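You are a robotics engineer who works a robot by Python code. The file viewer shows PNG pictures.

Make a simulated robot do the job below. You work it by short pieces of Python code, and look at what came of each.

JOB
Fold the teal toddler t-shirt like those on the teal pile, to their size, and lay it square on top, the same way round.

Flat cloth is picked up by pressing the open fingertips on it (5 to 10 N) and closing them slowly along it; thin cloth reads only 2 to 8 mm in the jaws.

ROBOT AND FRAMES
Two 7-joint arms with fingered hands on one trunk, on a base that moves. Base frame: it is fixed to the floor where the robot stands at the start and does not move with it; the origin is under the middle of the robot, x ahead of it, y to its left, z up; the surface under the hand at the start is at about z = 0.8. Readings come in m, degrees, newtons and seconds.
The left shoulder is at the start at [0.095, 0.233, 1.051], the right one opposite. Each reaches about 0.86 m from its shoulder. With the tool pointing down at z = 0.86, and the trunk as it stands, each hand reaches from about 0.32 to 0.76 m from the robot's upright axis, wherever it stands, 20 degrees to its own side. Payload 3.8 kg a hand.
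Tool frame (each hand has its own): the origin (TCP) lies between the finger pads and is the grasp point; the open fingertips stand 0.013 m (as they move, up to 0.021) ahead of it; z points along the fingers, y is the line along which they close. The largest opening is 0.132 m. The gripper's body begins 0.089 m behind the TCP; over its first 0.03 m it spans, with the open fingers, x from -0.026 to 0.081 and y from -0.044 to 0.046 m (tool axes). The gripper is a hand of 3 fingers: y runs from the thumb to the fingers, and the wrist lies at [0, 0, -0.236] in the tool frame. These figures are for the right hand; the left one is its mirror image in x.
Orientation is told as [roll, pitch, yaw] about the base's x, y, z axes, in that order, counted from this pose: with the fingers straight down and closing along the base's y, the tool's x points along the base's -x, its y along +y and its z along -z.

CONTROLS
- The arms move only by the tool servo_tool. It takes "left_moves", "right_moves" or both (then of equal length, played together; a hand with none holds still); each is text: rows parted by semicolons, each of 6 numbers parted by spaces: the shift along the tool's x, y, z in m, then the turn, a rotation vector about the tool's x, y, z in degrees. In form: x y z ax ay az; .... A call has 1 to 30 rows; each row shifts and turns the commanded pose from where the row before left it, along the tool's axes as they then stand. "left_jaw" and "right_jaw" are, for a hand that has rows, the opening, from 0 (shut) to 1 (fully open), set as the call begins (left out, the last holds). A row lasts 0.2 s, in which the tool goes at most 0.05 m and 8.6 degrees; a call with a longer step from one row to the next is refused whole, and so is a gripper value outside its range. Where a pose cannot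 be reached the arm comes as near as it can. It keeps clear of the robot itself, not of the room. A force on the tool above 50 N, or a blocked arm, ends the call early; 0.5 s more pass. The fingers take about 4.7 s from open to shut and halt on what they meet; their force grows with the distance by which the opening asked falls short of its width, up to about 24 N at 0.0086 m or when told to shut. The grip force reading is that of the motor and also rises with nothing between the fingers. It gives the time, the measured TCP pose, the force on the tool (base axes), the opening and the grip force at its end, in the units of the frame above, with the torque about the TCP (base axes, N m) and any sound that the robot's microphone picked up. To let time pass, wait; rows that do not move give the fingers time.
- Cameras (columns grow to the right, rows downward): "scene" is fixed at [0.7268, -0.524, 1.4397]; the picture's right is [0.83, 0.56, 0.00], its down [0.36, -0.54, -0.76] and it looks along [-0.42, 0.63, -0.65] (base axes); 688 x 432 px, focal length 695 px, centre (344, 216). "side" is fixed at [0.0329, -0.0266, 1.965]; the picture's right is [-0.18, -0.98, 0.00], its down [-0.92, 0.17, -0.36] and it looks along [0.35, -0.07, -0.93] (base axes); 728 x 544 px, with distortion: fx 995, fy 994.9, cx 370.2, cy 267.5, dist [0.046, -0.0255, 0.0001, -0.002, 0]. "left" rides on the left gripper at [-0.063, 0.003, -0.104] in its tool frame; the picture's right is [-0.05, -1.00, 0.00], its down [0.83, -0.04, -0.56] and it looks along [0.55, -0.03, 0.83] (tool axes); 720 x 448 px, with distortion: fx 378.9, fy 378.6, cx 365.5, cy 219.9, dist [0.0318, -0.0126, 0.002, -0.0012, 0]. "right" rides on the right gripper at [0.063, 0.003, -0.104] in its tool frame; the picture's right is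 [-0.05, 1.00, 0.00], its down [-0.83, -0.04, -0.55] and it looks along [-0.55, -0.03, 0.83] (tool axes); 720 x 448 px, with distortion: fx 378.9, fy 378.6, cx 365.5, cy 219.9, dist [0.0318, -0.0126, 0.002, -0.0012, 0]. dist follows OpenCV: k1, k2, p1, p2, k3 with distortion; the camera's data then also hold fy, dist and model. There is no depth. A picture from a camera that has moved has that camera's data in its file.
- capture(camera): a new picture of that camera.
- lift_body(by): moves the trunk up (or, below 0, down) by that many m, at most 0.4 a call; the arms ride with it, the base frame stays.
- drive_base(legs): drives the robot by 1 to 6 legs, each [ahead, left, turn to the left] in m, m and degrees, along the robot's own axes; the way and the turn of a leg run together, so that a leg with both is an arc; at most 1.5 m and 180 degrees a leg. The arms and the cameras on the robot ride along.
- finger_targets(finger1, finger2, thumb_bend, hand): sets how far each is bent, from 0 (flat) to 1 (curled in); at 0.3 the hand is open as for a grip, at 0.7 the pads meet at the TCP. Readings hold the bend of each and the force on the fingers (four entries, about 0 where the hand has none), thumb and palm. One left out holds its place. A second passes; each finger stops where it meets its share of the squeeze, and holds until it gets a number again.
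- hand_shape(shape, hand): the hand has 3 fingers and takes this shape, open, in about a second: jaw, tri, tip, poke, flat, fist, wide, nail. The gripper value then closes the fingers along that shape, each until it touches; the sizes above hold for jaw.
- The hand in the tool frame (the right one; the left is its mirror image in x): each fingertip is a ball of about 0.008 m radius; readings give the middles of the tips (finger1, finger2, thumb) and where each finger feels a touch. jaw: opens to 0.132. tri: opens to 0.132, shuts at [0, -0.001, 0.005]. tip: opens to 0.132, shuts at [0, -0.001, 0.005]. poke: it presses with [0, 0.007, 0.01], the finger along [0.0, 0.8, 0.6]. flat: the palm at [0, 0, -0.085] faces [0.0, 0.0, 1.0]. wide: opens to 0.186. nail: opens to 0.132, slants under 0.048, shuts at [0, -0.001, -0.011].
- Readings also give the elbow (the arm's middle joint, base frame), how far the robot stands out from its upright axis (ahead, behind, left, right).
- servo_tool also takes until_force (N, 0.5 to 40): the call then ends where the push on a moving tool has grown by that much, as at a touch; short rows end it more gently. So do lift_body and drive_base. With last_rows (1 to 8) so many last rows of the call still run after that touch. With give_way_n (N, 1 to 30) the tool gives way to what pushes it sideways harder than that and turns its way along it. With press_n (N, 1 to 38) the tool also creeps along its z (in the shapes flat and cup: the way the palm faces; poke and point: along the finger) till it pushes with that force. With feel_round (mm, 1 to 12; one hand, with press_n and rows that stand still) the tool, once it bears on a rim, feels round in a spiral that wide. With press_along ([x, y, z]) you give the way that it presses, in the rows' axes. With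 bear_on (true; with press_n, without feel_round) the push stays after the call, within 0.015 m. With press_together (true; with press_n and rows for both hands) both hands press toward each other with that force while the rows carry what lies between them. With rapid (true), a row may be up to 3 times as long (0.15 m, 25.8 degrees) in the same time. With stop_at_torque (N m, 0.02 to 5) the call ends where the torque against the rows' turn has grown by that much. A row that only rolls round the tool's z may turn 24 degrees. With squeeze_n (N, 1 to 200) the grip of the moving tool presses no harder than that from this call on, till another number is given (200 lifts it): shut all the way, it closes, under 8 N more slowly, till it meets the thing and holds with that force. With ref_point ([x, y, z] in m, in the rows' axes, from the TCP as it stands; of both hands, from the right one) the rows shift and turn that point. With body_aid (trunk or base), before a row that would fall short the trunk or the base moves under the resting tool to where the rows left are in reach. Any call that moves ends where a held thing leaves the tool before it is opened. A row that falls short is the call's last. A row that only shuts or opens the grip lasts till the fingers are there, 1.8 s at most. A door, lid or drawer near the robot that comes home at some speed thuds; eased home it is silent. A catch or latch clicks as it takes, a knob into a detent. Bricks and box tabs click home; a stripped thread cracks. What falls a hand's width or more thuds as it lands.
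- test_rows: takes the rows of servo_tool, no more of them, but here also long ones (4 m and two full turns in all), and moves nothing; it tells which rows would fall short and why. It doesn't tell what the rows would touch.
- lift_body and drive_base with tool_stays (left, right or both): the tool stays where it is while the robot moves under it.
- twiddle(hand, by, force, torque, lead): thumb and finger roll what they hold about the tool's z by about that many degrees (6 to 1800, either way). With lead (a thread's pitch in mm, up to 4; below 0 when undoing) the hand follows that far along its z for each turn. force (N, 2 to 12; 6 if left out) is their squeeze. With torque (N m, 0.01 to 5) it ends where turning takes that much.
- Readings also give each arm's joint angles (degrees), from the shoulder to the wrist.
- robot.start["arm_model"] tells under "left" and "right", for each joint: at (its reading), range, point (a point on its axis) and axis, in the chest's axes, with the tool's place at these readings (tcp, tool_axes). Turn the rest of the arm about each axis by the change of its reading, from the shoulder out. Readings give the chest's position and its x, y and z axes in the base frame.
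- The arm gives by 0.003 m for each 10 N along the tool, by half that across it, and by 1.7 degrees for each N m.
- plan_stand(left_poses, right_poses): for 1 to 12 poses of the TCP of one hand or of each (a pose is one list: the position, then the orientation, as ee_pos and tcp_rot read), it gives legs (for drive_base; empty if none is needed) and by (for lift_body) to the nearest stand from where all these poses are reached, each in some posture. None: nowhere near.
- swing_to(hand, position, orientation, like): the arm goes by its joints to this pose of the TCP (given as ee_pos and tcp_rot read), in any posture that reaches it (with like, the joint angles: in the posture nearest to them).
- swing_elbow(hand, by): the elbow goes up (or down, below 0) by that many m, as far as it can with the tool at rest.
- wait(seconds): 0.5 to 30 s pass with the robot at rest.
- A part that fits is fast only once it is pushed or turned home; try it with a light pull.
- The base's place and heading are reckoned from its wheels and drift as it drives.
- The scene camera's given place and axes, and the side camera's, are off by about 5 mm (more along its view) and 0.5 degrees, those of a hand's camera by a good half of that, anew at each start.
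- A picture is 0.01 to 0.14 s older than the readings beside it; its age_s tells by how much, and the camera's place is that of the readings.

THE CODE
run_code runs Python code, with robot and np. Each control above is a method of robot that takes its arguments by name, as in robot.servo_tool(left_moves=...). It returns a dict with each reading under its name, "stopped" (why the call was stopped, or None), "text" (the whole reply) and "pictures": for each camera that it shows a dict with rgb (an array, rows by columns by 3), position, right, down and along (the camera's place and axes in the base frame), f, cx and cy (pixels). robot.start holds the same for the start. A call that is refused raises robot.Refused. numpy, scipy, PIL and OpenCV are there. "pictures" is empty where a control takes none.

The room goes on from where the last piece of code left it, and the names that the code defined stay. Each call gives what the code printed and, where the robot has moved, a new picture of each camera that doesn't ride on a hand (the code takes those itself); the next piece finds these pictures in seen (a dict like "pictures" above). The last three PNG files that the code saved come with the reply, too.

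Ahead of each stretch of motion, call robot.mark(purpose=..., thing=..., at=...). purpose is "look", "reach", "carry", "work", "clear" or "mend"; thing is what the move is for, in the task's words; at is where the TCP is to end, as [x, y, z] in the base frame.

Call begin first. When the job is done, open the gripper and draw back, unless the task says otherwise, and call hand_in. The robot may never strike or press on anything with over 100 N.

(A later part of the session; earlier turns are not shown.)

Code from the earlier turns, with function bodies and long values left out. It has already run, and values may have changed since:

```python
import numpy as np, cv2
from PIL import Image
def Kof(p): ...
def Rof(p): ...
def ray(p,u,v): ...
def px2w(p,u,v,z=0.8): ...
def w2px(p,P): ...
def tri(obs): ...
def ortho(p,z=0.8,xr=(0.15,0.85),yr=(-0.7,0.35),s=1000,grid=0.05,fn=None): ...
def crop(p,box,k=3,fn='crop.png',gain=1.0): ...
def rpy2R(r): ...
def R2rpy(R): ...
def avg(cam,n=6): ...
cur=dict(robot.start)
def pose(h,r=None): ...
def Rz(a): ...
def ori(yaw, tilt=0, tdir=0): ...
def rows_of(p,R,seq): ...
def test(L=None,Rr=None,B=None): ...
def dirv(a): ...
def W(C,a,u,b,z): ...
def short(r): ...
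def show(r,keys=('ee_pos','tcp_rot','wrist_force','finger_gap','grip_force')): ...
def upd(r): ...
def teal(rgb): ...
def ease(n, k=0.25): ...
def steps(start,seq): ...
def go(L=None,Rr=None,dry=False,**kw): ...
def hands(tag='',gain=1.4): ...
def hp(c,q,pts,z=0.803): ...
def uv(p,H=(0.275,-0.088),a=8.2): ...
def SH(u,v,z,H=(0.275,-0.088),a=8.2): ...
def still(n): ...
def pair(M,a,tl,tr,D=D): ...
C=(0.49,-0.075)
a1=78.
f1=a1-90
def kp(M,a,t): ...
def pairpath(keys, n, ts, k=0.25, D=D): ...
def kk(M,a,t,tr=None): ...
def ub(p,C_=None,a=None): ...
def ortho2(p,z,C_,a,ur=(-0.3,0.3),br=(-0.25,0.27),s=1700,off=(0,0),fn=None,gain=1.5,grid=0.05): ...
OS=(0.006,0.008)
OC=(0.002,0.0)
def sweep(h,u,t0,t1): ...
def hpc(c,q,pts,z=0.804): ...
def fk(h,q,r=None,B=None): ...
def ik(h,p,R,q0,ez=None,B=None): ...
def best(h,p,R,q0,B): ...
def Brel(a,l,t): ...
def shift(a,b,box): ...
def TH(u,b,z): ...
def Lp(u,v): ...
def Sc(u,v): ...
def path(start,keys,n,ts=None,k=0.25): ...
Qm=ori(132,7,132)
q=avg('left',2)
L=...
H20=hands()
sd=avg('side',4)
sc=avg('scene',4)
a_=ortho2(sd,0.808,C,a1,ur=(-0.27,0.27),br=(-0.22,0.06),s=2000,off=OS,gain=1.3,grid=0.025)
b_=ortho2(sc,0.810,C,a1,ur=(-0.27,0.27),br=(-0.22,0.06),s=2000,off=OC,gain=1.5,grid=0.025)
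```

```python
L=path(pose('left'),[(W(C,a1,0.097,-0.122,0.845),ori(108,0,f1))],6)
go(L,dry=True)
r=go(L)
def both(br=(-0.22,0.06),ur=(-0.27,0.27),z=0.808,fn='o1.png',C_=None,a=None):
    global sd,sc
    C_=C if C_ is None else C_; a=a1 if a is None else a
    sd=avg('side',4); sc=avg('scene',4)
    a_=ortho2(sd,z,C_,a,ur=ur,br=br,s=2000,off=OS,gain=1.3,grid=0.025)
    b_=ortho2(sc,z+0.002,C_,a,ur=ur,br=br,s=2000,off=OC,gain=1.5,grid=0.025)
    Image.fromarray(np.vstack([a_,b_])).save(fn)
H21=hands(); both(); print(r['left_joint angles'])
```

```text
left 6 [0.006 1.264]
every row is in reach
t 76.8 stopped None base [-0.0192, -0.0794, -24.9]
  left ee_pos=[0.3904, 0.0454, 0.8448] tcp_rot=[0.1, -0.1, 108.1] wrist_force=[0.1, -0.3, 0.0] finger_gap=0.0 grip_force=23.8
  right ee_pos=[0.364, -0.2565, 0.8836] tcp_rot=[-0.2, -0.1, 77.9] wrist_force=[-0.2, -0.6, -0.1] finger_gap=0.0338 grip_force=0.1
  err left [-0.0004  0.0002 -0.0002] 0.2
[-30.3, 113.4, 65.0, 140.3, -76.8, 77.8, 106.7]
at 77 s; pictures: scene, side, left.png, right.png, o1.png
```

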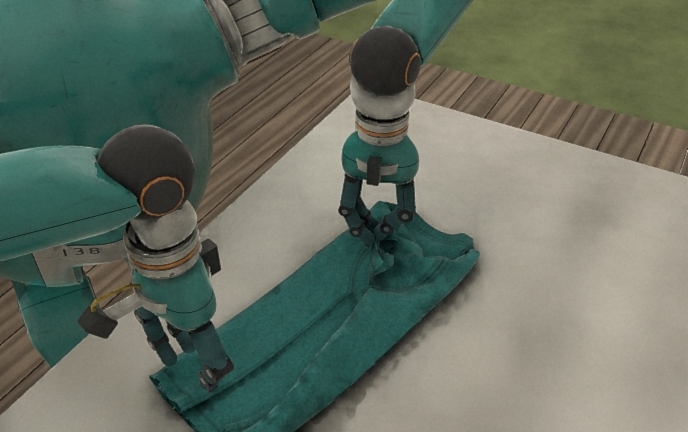

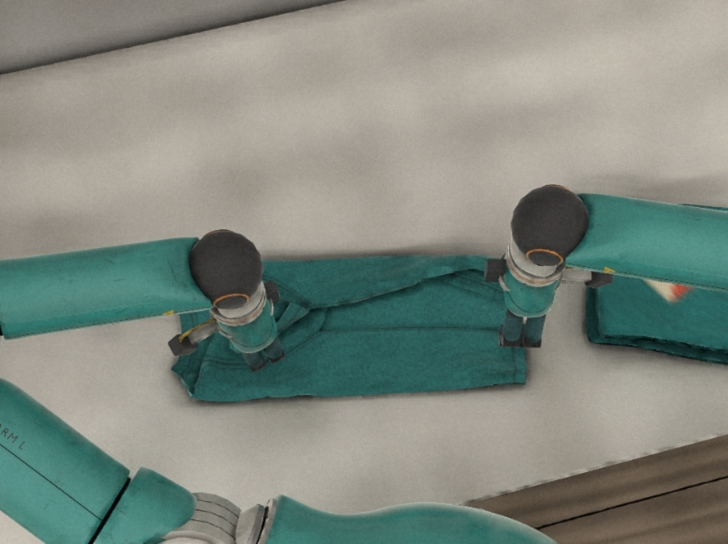

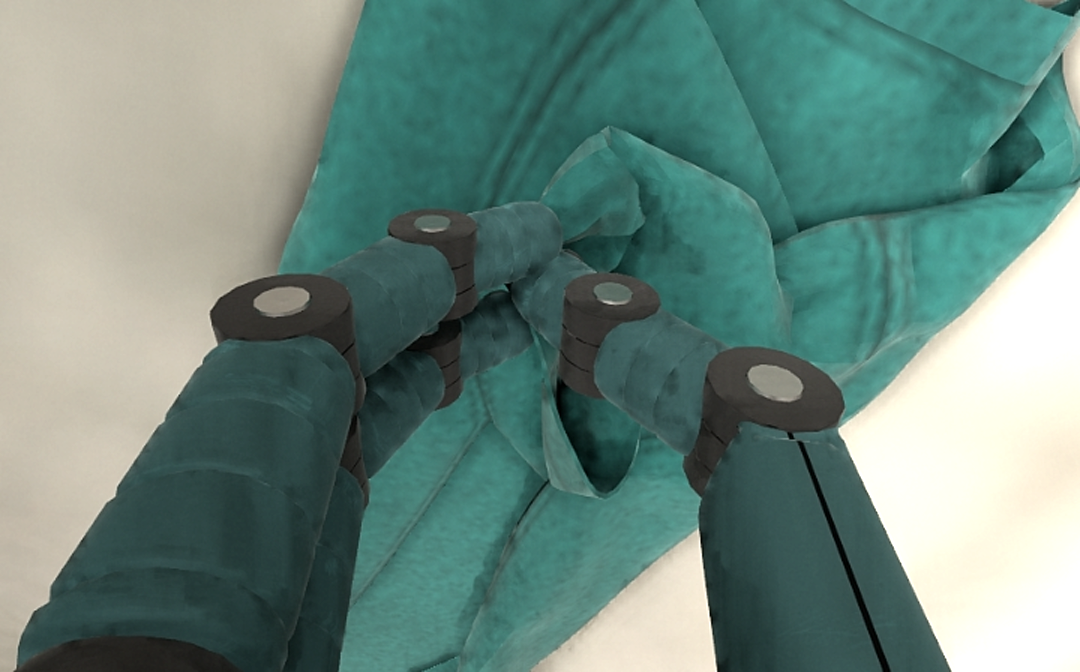

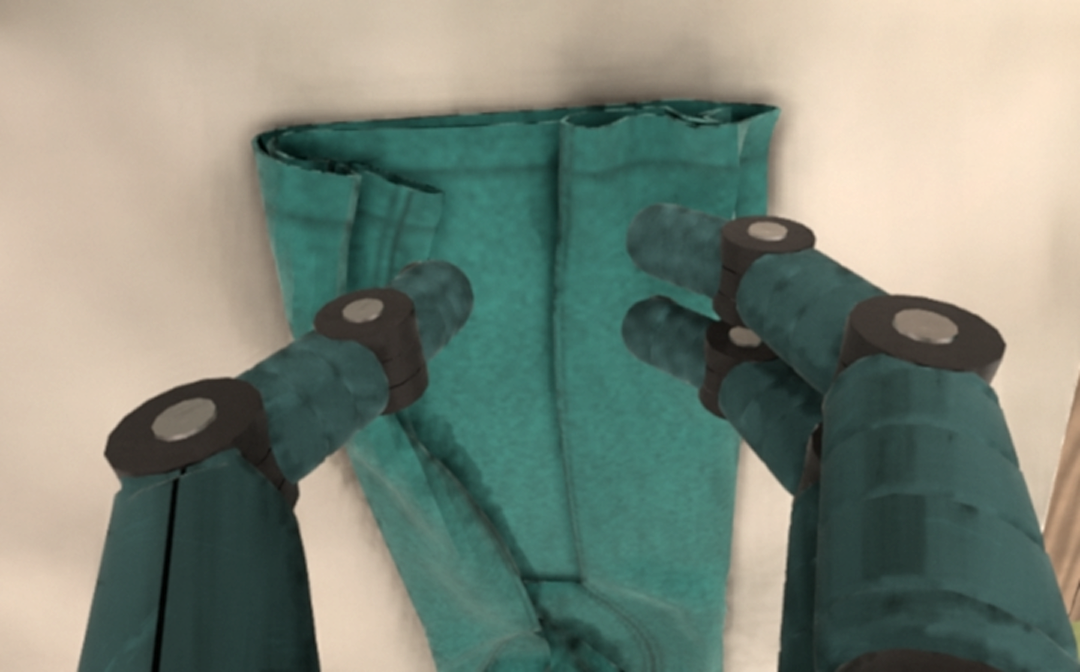

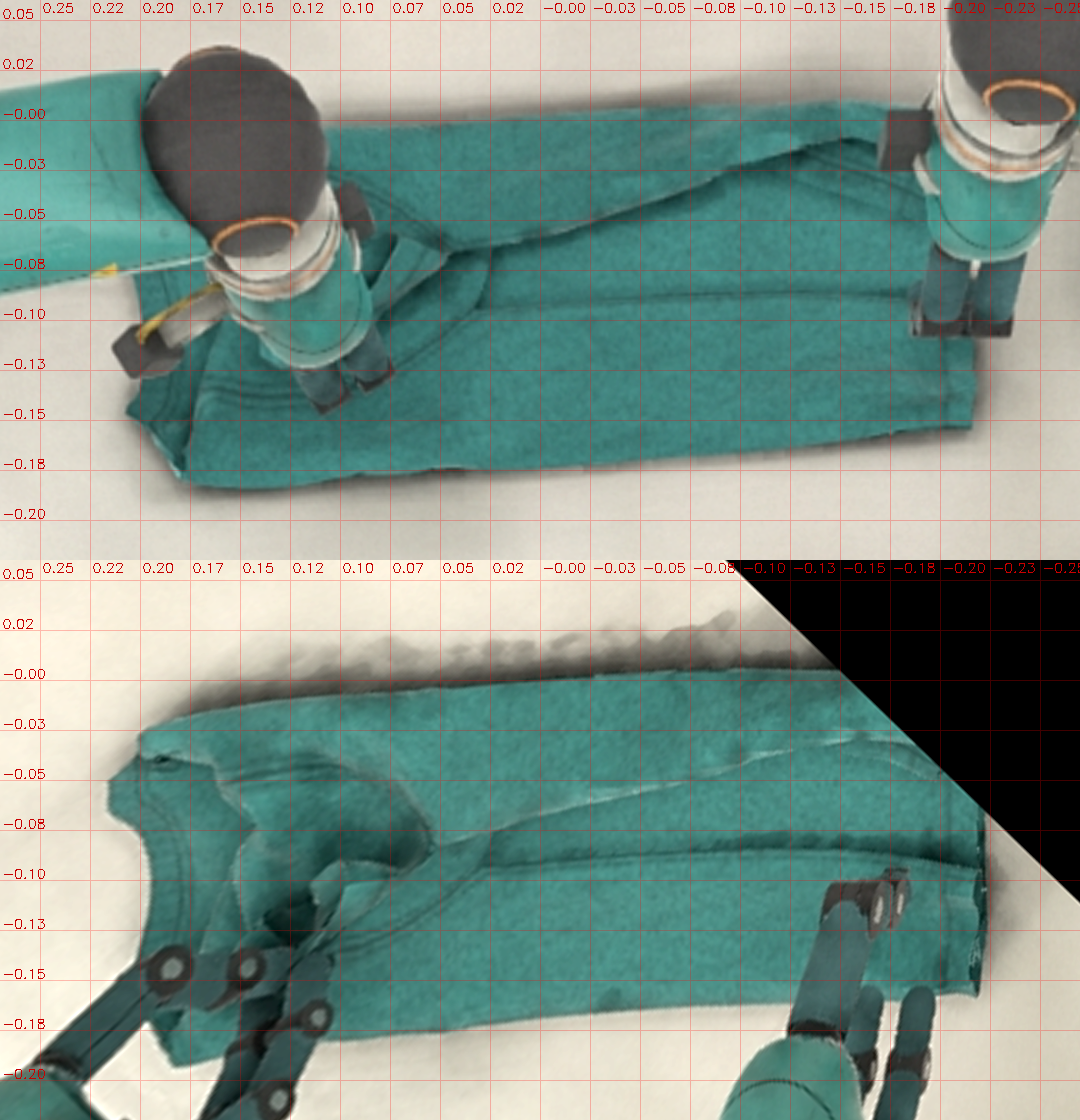

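```python
L=path(pose('left'),[(W(C,a1,0.088,-0.075,0.905),ori(100)),(W(C,a1,0.085,0.012,0.935),ori(84))],12,[0.45,1])
Rr=path(pose('right'),[(W(C,a1,-0.190,-0.032,0.862),ori(78))],12)
go(L,Rr,dry=True)
robot.mark(purpose='mend',thing='teal toddler t-shirt',at=list(map(float,L[-1][0])))
r=go(L,Rr)
H22=hands(); both(br=(-0.22,0.09))
```

```text
left 12 [0.018 2.938]
right 12 [0.006 0.025]
every row is in reach
t 80.0 stopped None base [-0.0192, -0.0795, -24.9]
  left ee_pos=[0.5195, 0.0059, 0.9352] tcp_rot=[-0.1, -0.1, 84.2] wrist_force=[0.0, -0.2, 0.0] finger_gap=0.0 grip_force=23.9
  right ee_pos=[0.4194, -0.254, 0.8625] tcp_rot=[-0.2, 0.0, 77.9] wrist_force=[-0.3, -0.4, -0.9] finger_gap=0.0338 grip_force=0.1
  err left [0.0001 0.0003 0.0002] 0.2
  err right [0.0002 0.0002 0.0005] 0.2
at 80 s; pictures: scene, side, left.png, right.png, o1.png
```

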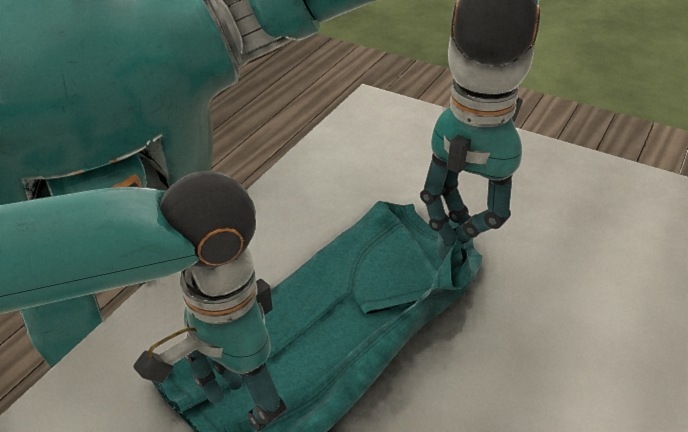

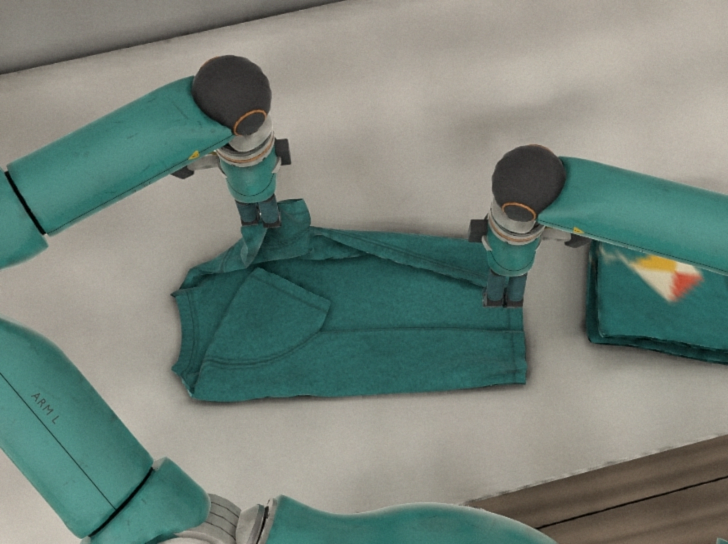

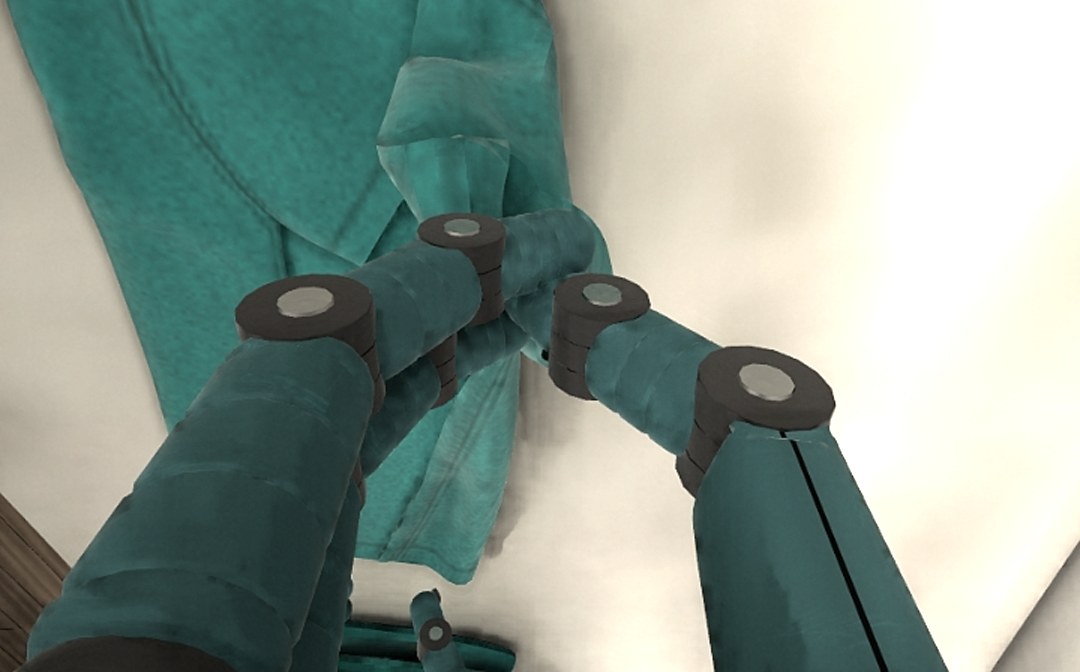

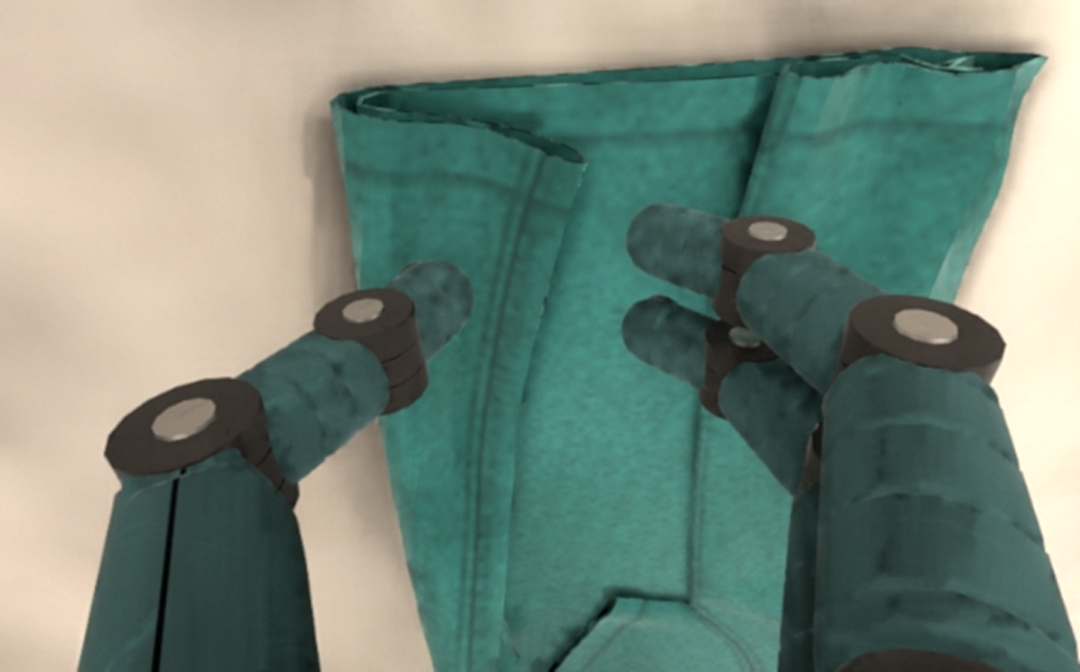

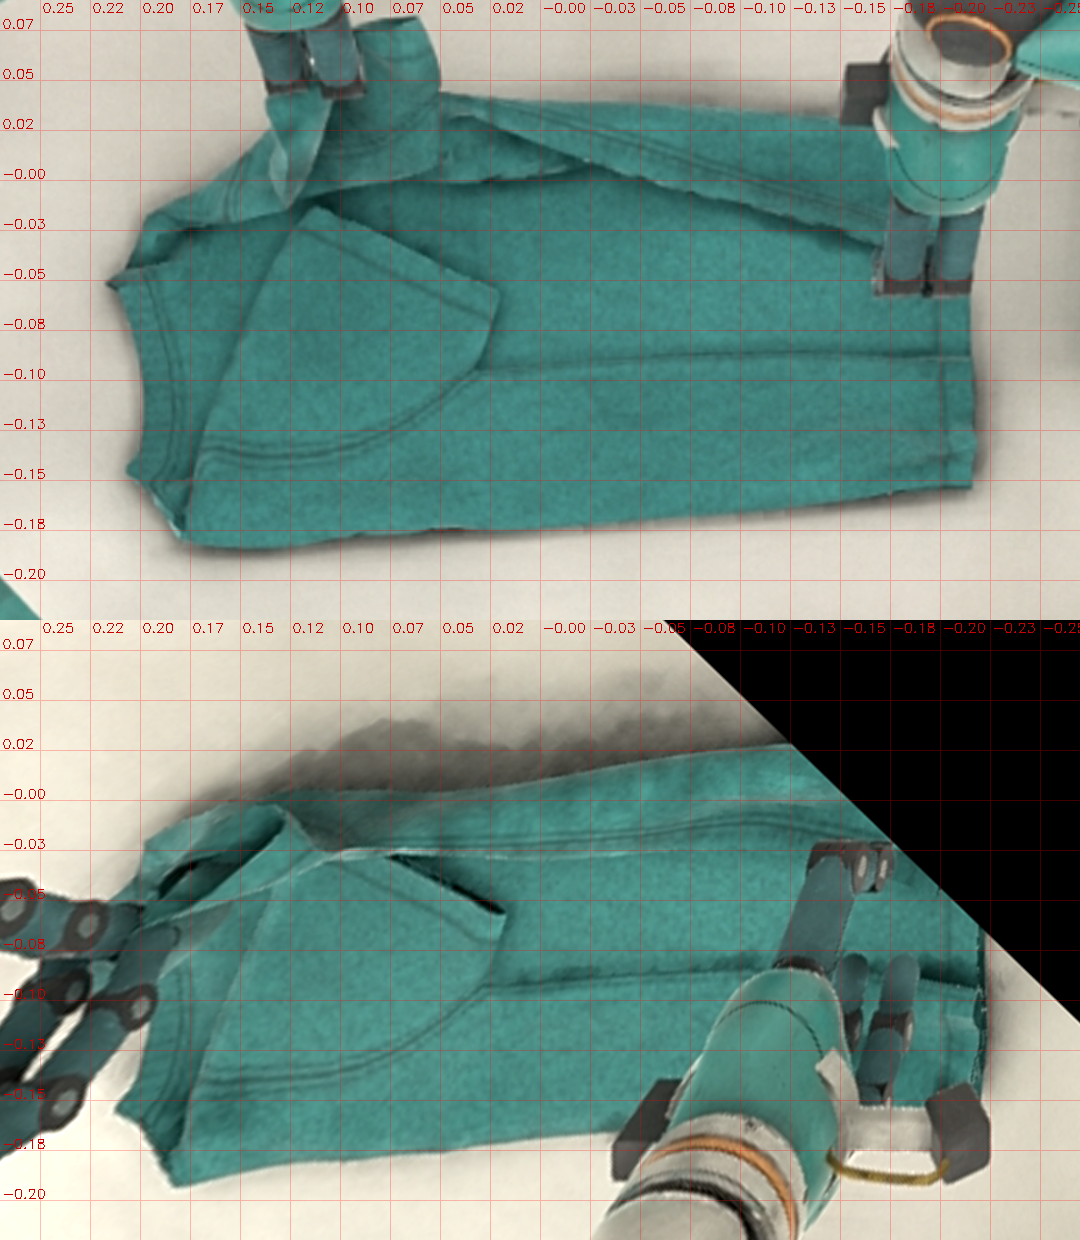

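```python
def Rp(u,v): return ((u+.5)/1.5-.5,(v+.5)/1.5-.5)
print(cur['left_fingertips'],cur['left_grip_force'])
X,e=tri([(H22['left'],*Lp(380,560)),(H22['right'],*Rp(585,160))]); print(ub(X),X[2],e)
X,e=tri([(H20['right'],*Rp(412,198)),(H22['right'],*Rp(585,160))]); print(ub(X),X[2],e)
X,e=tri([(H20['right'],*Rp(777,106)),(H22['right'],*Rp(1046,57))]); print('near corner',ub(X),X[2],e)
X,e=tri([(H20['right'],*Rp(563,122)),(H22['right'],*Rp(783,68))]); print('first flap corner',ub(X),X[2],e)
for p_ in [(585,160),(563,235),(540,320),(520,400),(333,100),(345,180)]:
    print(p_,[ub(px2w(H22['right'],*Rp(*p_),z)) for z in (0.81,0.816,0.822)])
crop(H22['right'],(190,30,470,290),4,'c1.png',1.5);
```

```text
[[-0.0125, -0.0033, 0.0021], [0.0121, 0.0081, 0.0067], [-0.0003, 0.0004, 0.0033]] 23.9
[-0.2045 -0.0428] 0.812763006583533 [np.float64(0.0005), np.float64(0.0005)]
[-0.205  -0.0423] 0.8175571593892079 [np.float64(0.001), np.float64(0.001)]
near corner [-0.2244 -0.1517] 0.8160581706823195 [np.float64(0.0005), np.float64(0.0005)]
first flap corner [-0.2247 -0.0902] 0.8167950593338855 [np.float64(0.0005), np.float64(0.0005)]
(585, 160) [array([-0.2037, -0.0424]), array([-0.2055, -0.0422]), array([-0.2074, -0.0419])]
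(563, 235) [array([-0.1817, -0.0355]), array([-0.1844, -0.0355]), array([-0.1871, -0.0355])]
(540, 320) [array([-0.152 , -0.0267]), array([-0.1559, -0.0271]), array([-0.1597, -0.0274])]
(520, 400) [array([-0.1182, -0.0174]), array([-0.1233, -0.0181]), array([-0.1285, -0.0188])]
(333, 100) [array([-0.2226,  0.0225]), array([-0.2237,  0.0202]), array([-0.2249,  0.018 ])]
(345, 180) [array([-0.2015,  0.0248]), array([-0.2035,  0.0225]), array([-0.2054,  0.0202])]
at 80 s; pictures: c1.png
```

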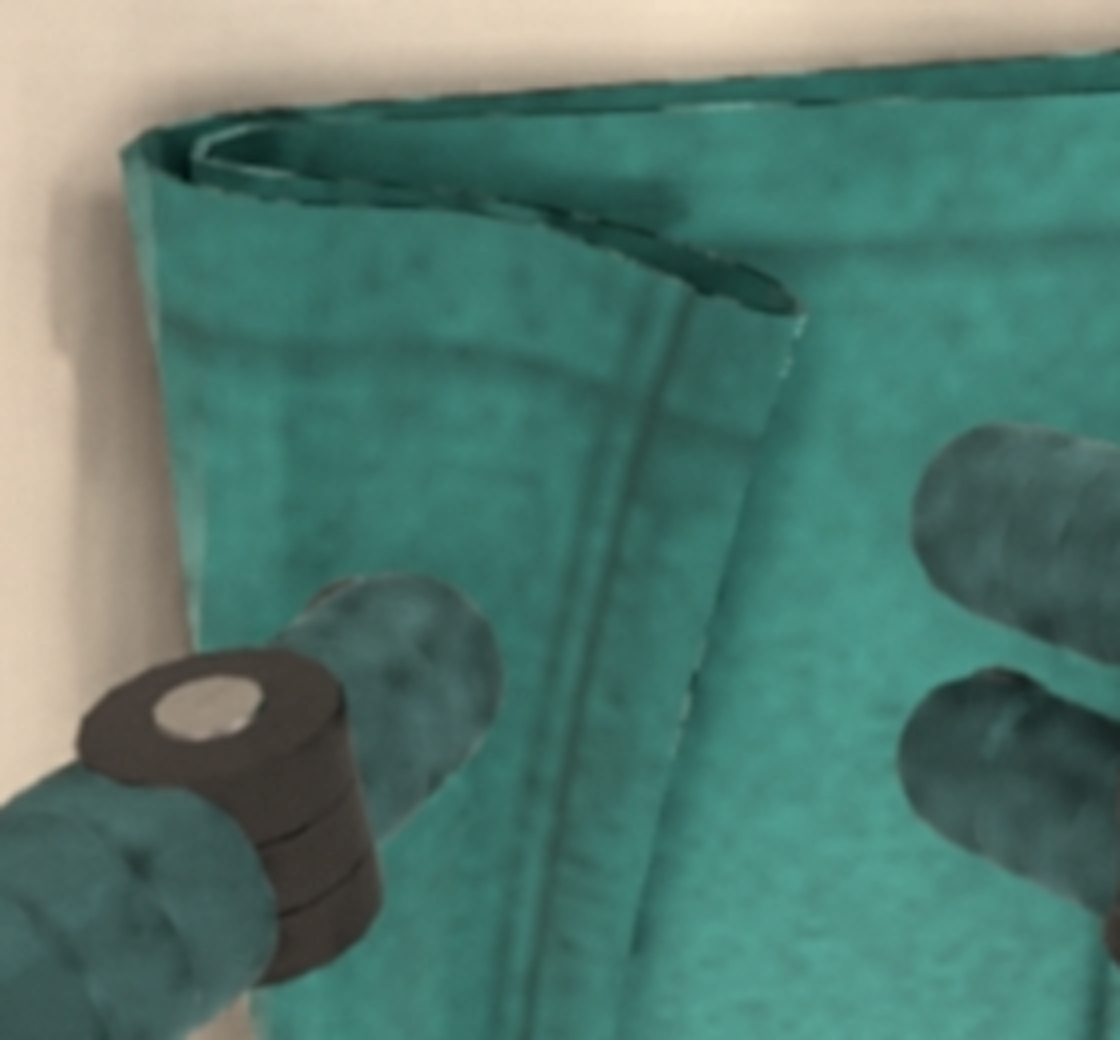

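```python
Rr=path(pose('right'),[(W(C,a1,-0.189,-0.025,0.823),ori(64))],6)
robot.mark(purpose='mend',thing='teal toddler t-shirt',at=list(map(float,Rr[-1][0])))
r=go(None,Rr,right_jaw=0.21)
q=avg('right',2); Image.fromarray(np.clip(cv2.resize(q['rgb'],None,fx=1.5,fy=1.5)*1.4,0,255).astype(np.uint8)).save('c1.png')
```

```text
t 81.8 stopped None base [-0.0192, -0.0795, -24.9]
  left ee_pos=[0.5196, 0.0057, 0.9352] tcp_rot=[-0.1, -0.1, 84.3] wrist_force=[0.0, -0.2, 0.0] finger_gap=0.0 grip_force=24.2
  right ee_pos=[0.4258, -0.2546, 0.8221] tcp_rot=[0.0, 0.0, 64.2] wrist_force=[-0.1, -0.3, -0.2] finger_gap=0.0276 grip_force=0.1
  err right [-0.0005  0.0001 -0.0009] 0.2
at 82 s; pictures: scene, side, c1.png
```

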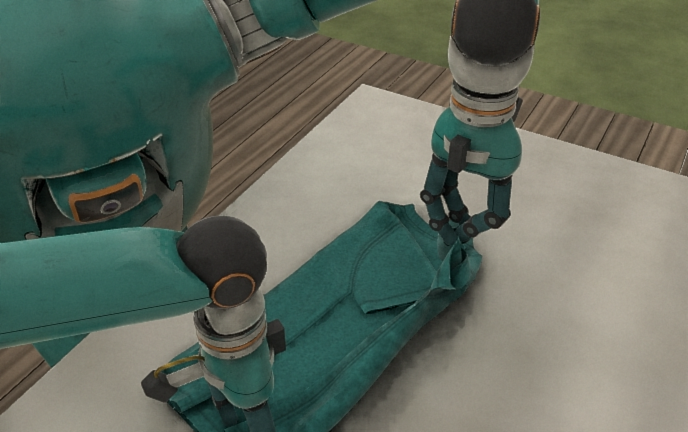

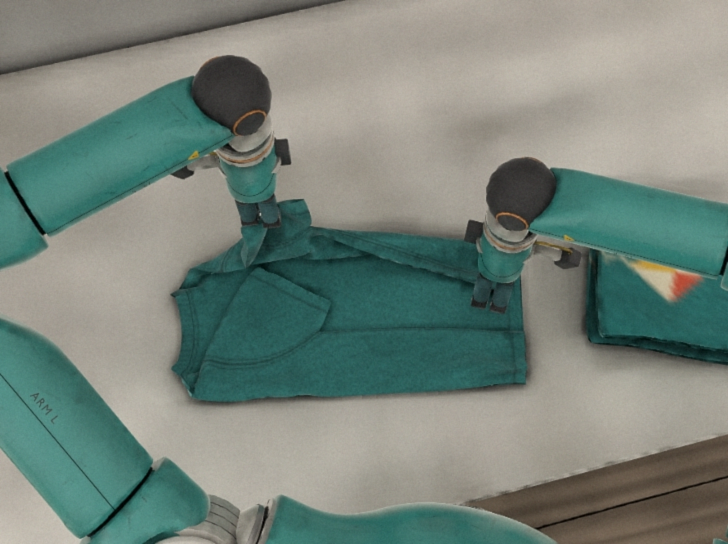

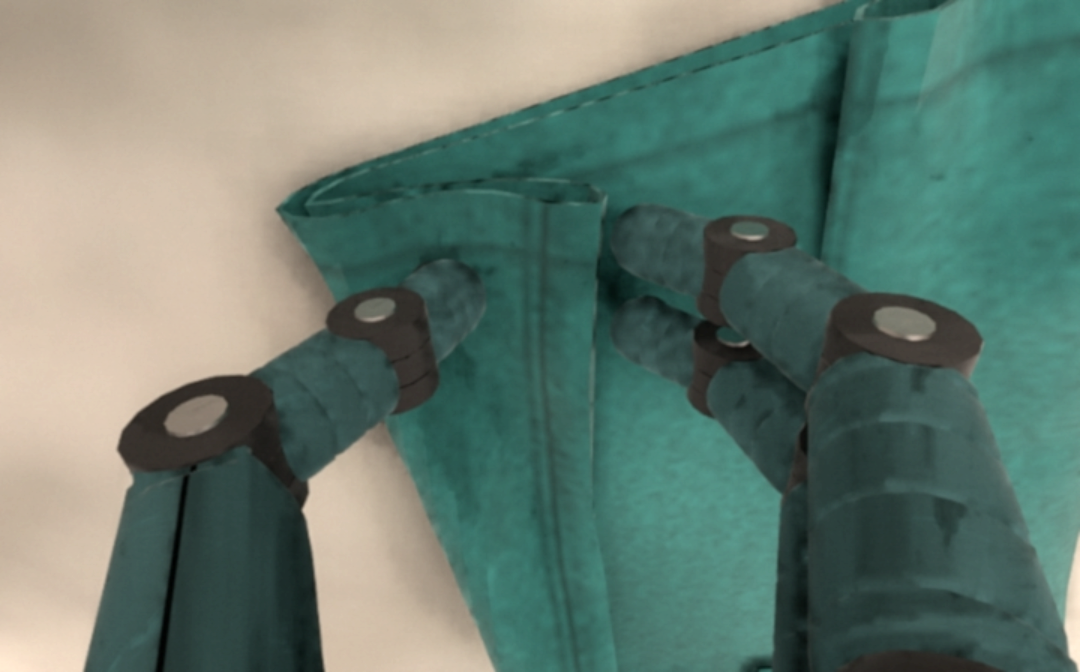

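```python
r=upd(robot.servo_tool(right_moves='; '.join(['0 -0.0016 0 0 0 0']*5)+'; '+still(2),right_jaw=0)); show(r)
q=avg('right',2); Image.fromarray(np.clip(cv2.resize(q['rgb'],None,fx=1.5,fy=1.5)*1.4,0,255).astype(np.uint8)).save('c1.png')
Rr=path(pose('right'),[(W(C,a1,-0.198,-0.006,0.853),ori(74))],5)
r=go(None,Rr)
H23=hands(); print(r['left_fingertips'],r['right_fingertips'])
```

```text
t 83.8 stopped None base [-0.0192, -0.0795, -24.9]
  left ee_pos=[0.5196, 0.0057, 0.9351] tcp_rot=[-0.1, -0.1, 84.3] wrist_force=[0.0, -0.2, 0.1] finger_gap=0.0 grip_force=23.8
  right ee_pos=[0.4325, -0.2582, 0.823] tcp_rot=[0.0, 0.0, 64.1] wrist_force=[-0.1, -0.1, 0.2] finger_gap=0.0 grip_force=23.7
t 85.4 stopped None base [-0.0192, -0.0795, -24.9]
  left ee_pos=[0.5196, 0.0057, 0.9351] tcp_rot=[-0.1, -0.1, 84.3] wrist_force=[-0.1, -0.1, 0.0] finger_gap=0.0 grip_force=23.8
  right ee_pos=[0.4436, -0.2678, 0.853] tcp_rot=[0.2, 0.2, 74.0] wrist_force=[-0.4, -0.7, -0.6] finger_gap=0.0 grip_force=23.8
  err right [ 0.0006 -0.0004  0.    ] 0.3
[[-0.0125, -0.0033, 0.0021], [0.0121, 0.0081, 0.0067], [-0.0003, 0.0004, 0.0033]] [[0.0115, 0.0036, 0.0063], [-0.0118, 0.0051, 0.0065], [-0.0002, -0.0063, 0.0039]]
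at 86 s; pictures: scene, side, c1.png, left.png, right.png
```

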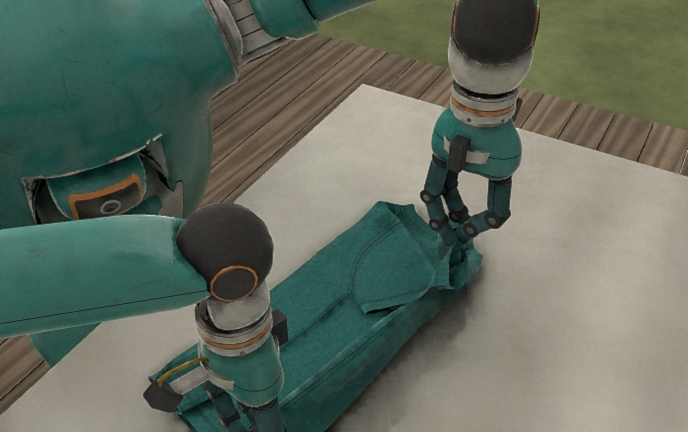

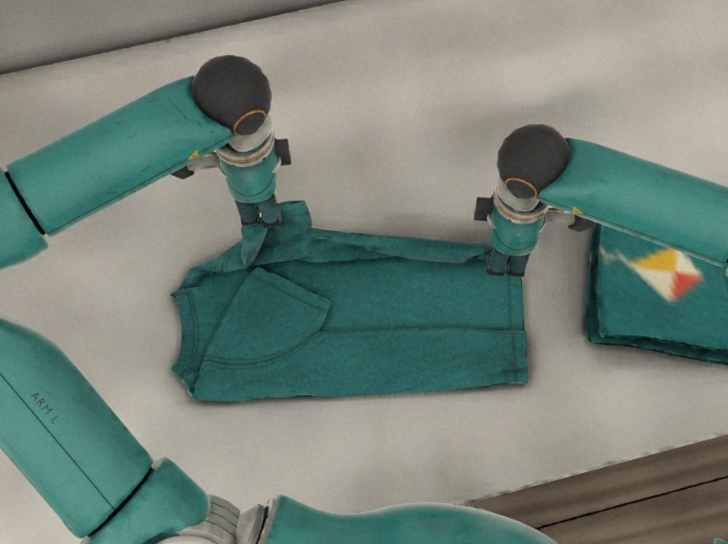

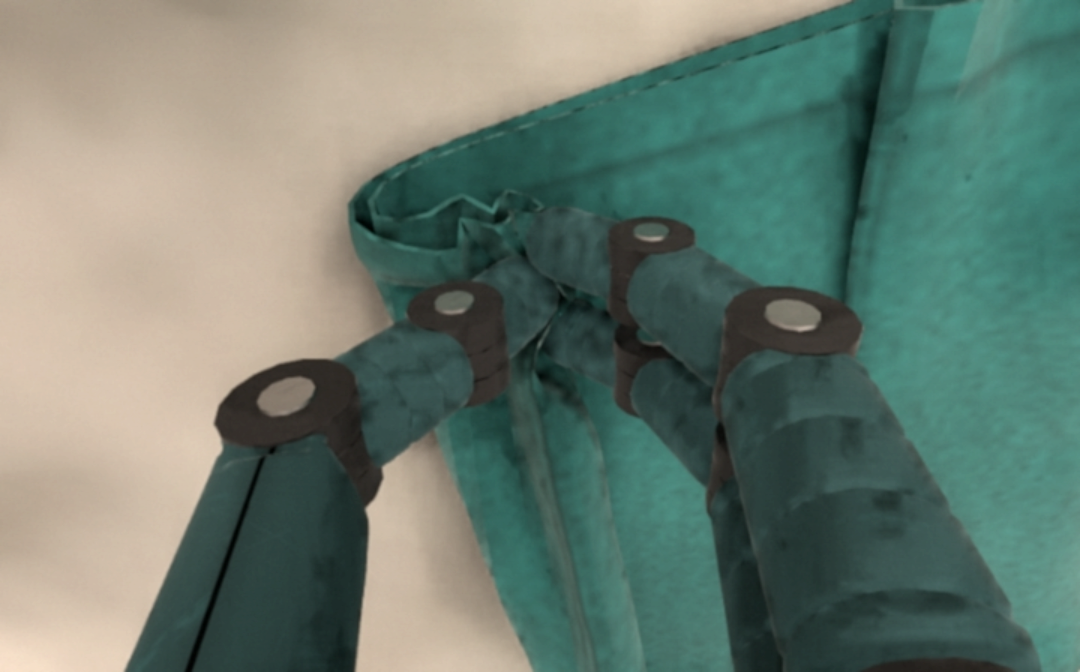

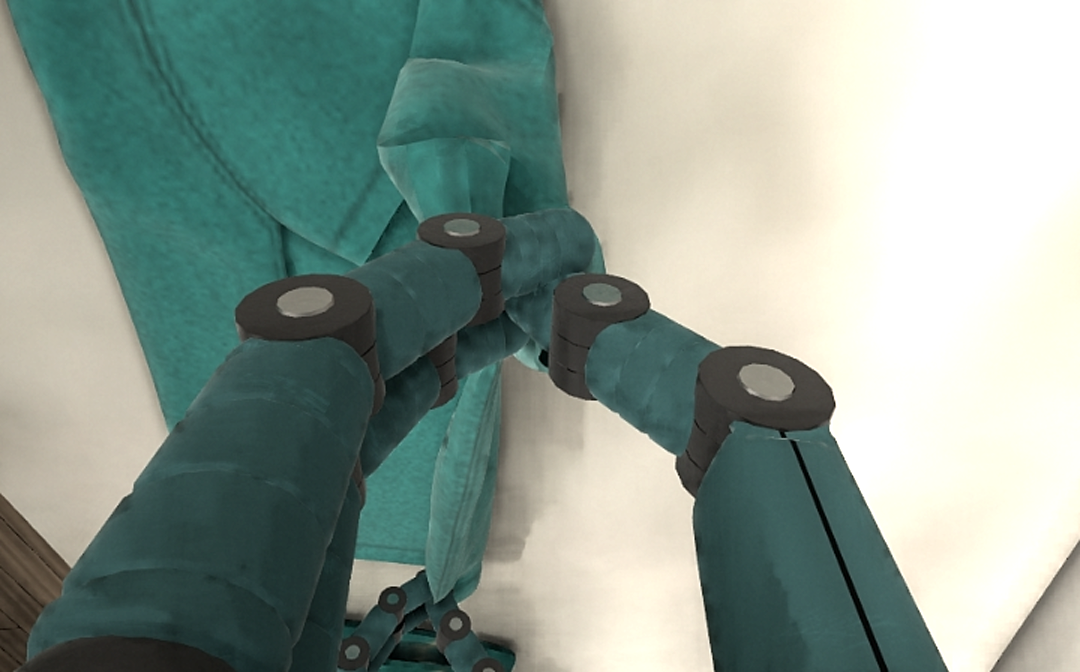

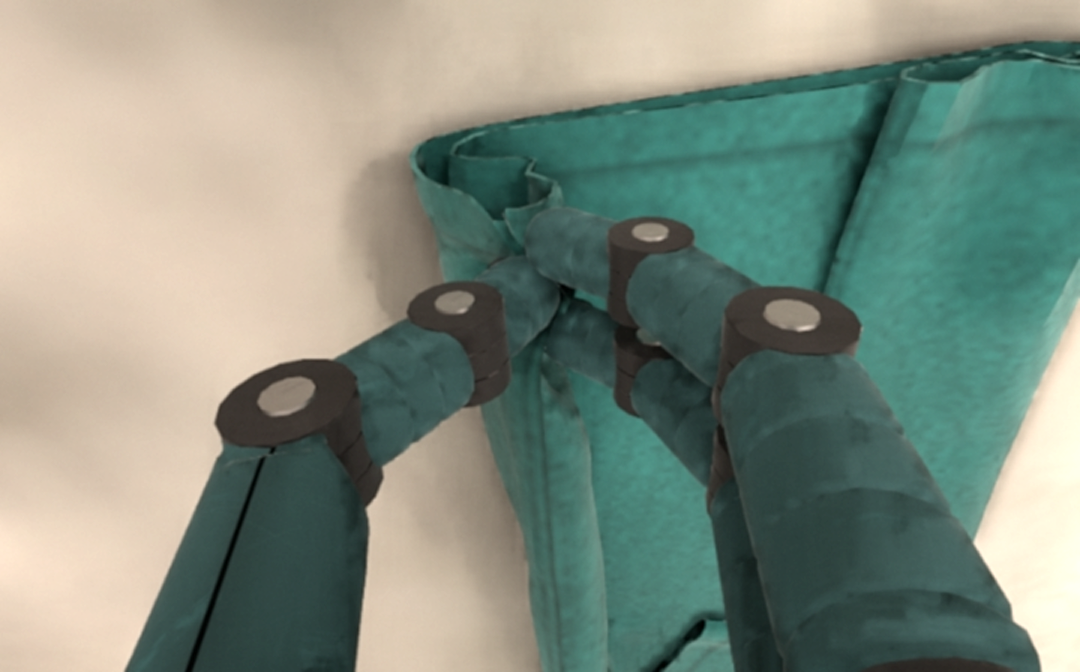

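```python
L=path(pose('left'),[(W(C,a1,0.085,-0.062,0.905),ori(100,4,f1)),(W(C,a1,0.084,-0.114,0.845),ori(113,2,f1))],13,[0.5,1])
Rr=path(pose('right'),[(W(C,a1,-0.205,-0.012,0.849),ori(78,8,f1)),(W(C,a1,-0.208,-0.021,0.836),ori(81,15,f1))],13,[0.5,1])
go(L,Rr,dry=True)
robot.mark(purpose='mend',thing='teal toddler t-shirt',at=list(map(float,L[-1][0])))
r=go(L,Rr)
H24=hands(); both()
```

```text
left 13 [0.015 3.033]
right 13 [0.003 1.712]
every row is in reach
t 88.7 stopped None base [-0.0192, -0.0795, -24.9]
  left ee_pos=[0.3952, 0.0307, 0.8446] tcp_rot=[-1.7, 1.1, 112.7] wrist_force=[0.1, -0.2, 0.1] finger_gap=0.0 grip_force=23.6
  right ee_pos=[0.4262, -0.2735, 0.8358] tcp_rot=[-15.3, 0.6, 80.9] wrist_force=[0.0, 0.0, -0.7] finger_gap=0.0 grip_force=24.3
  err left [-0.0008 -0.0002 -0.0004] 0.3
  err right [-0.      0.0006 -0.0002] 0.4
at 89 s; pictures: scene, side, left.png, right.png, o1.png
```

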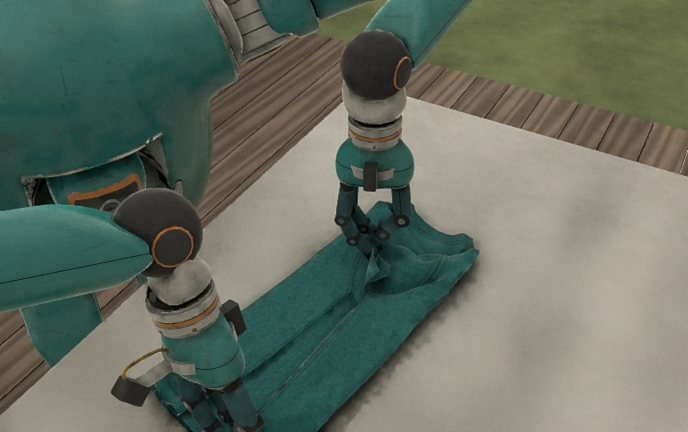

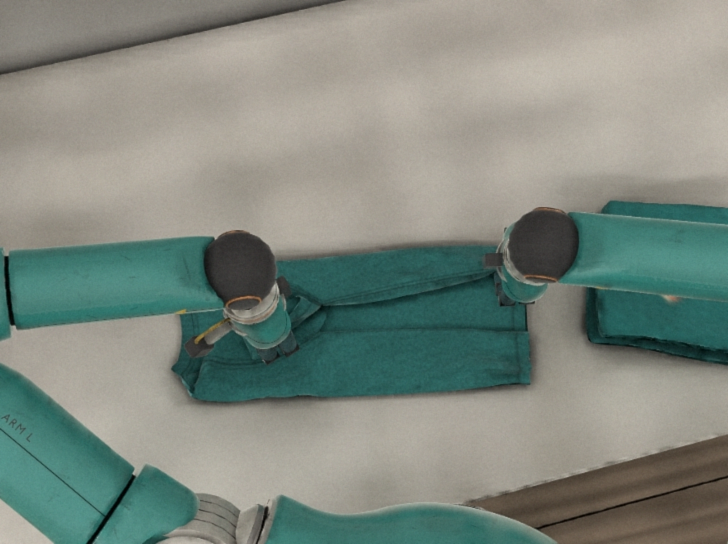

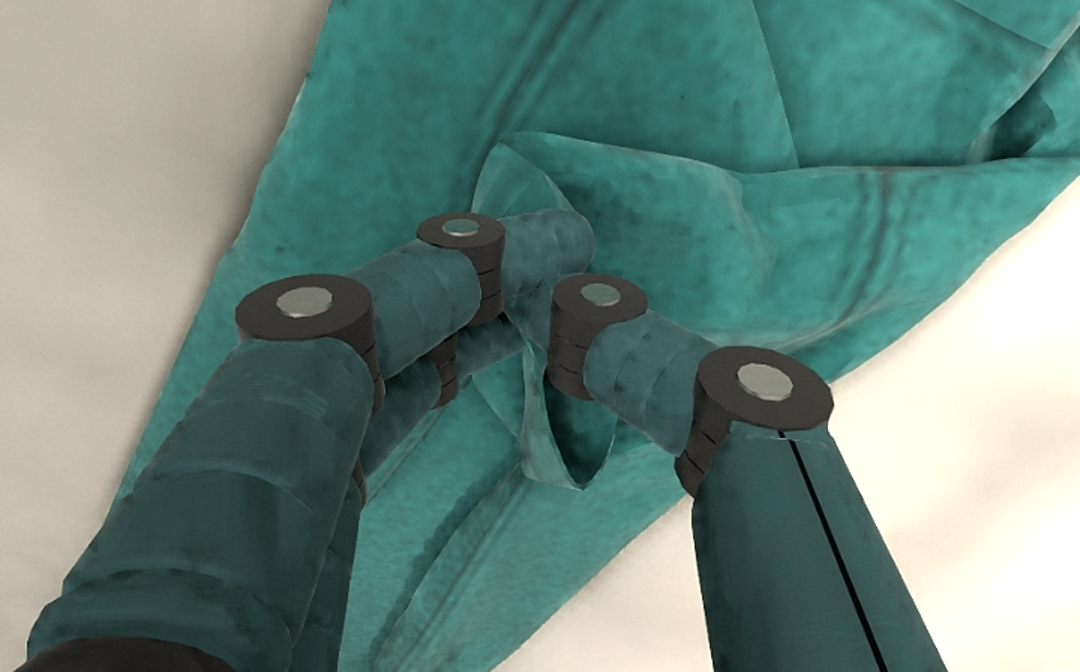

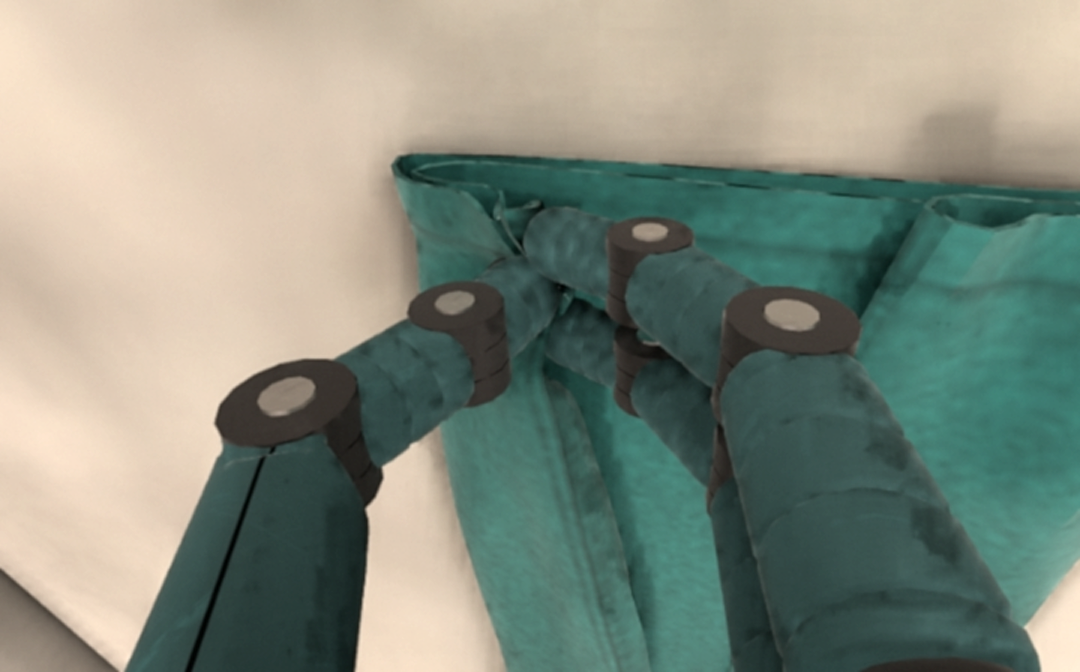

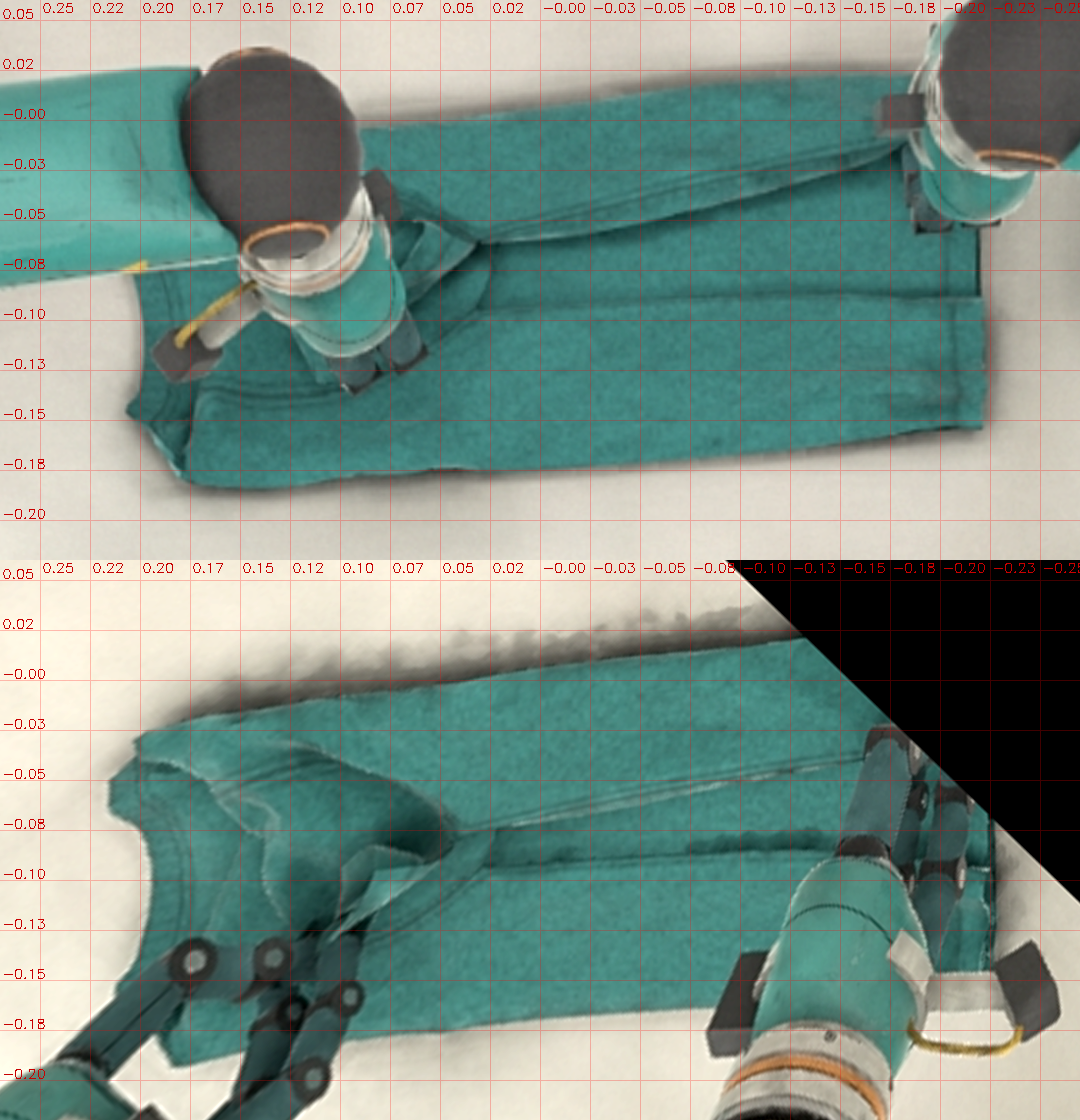

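```python
L=path(pose('left'),[(W(C,a1,0.080,-0.124,0.839),ori(113,-2,f1)),(W(C,a1,0.060,-0.158,0.840),ori(110,-11,f1)),(W(C,a1,0.045,-0.16,0.90),ori(104,-13,f1))],13,[0.35,0.7,1],k=0.1)
Rr=path(pose('right'),[(W(C,a1,-0.208,-0.032,0.838),ori(81,10,f1)),(W(C,a1,-0.208,-0.066,0.842),ori(78,3,f1)),(W(C,a1,-0.21,-0.085,0.90),ori(74,0,f1))],13,[0.35,0.7,1],k=0.1)
go(L,Rr,dry=True)
robot.mark(purpose='clear',thing='teal toddler t-shirt',at=list(map(float,L[-1][0])))
r=go(L,Rr,left_jaw=0.25,right_jaw=0.25)
H25=hands(); both()
```

```text
left 13 [0.023 2.246]
right 13 [0.022 1.803]
every row is in reach
t 92.0 stopped None base [-0.0192, -0.0795, -24.9]
  left ee_pos=[0.3433, 0.0031, 0.9012] tcp_rot=[11.6, -5.4, 103.3] wrist_force=[0.5, -0.3, 0.2] finger_gap=0.034 grip_force=0.0
  right ee_pos=[0.3635, -0.2629, 0.9005] tcp_rot=[0.1, 0.1, 74.2] wrist_force=[0.0, -0.7, -0.1] finger_gap=0.0342 grip_force=0.1
  err left [0.0004 0.0008 0.0012] 0.3
  err right [ 0.0003 -0.0002  0.0005] 0.2
at 92 s; pictures: scene, side, left.png, right.png, o1.png
```

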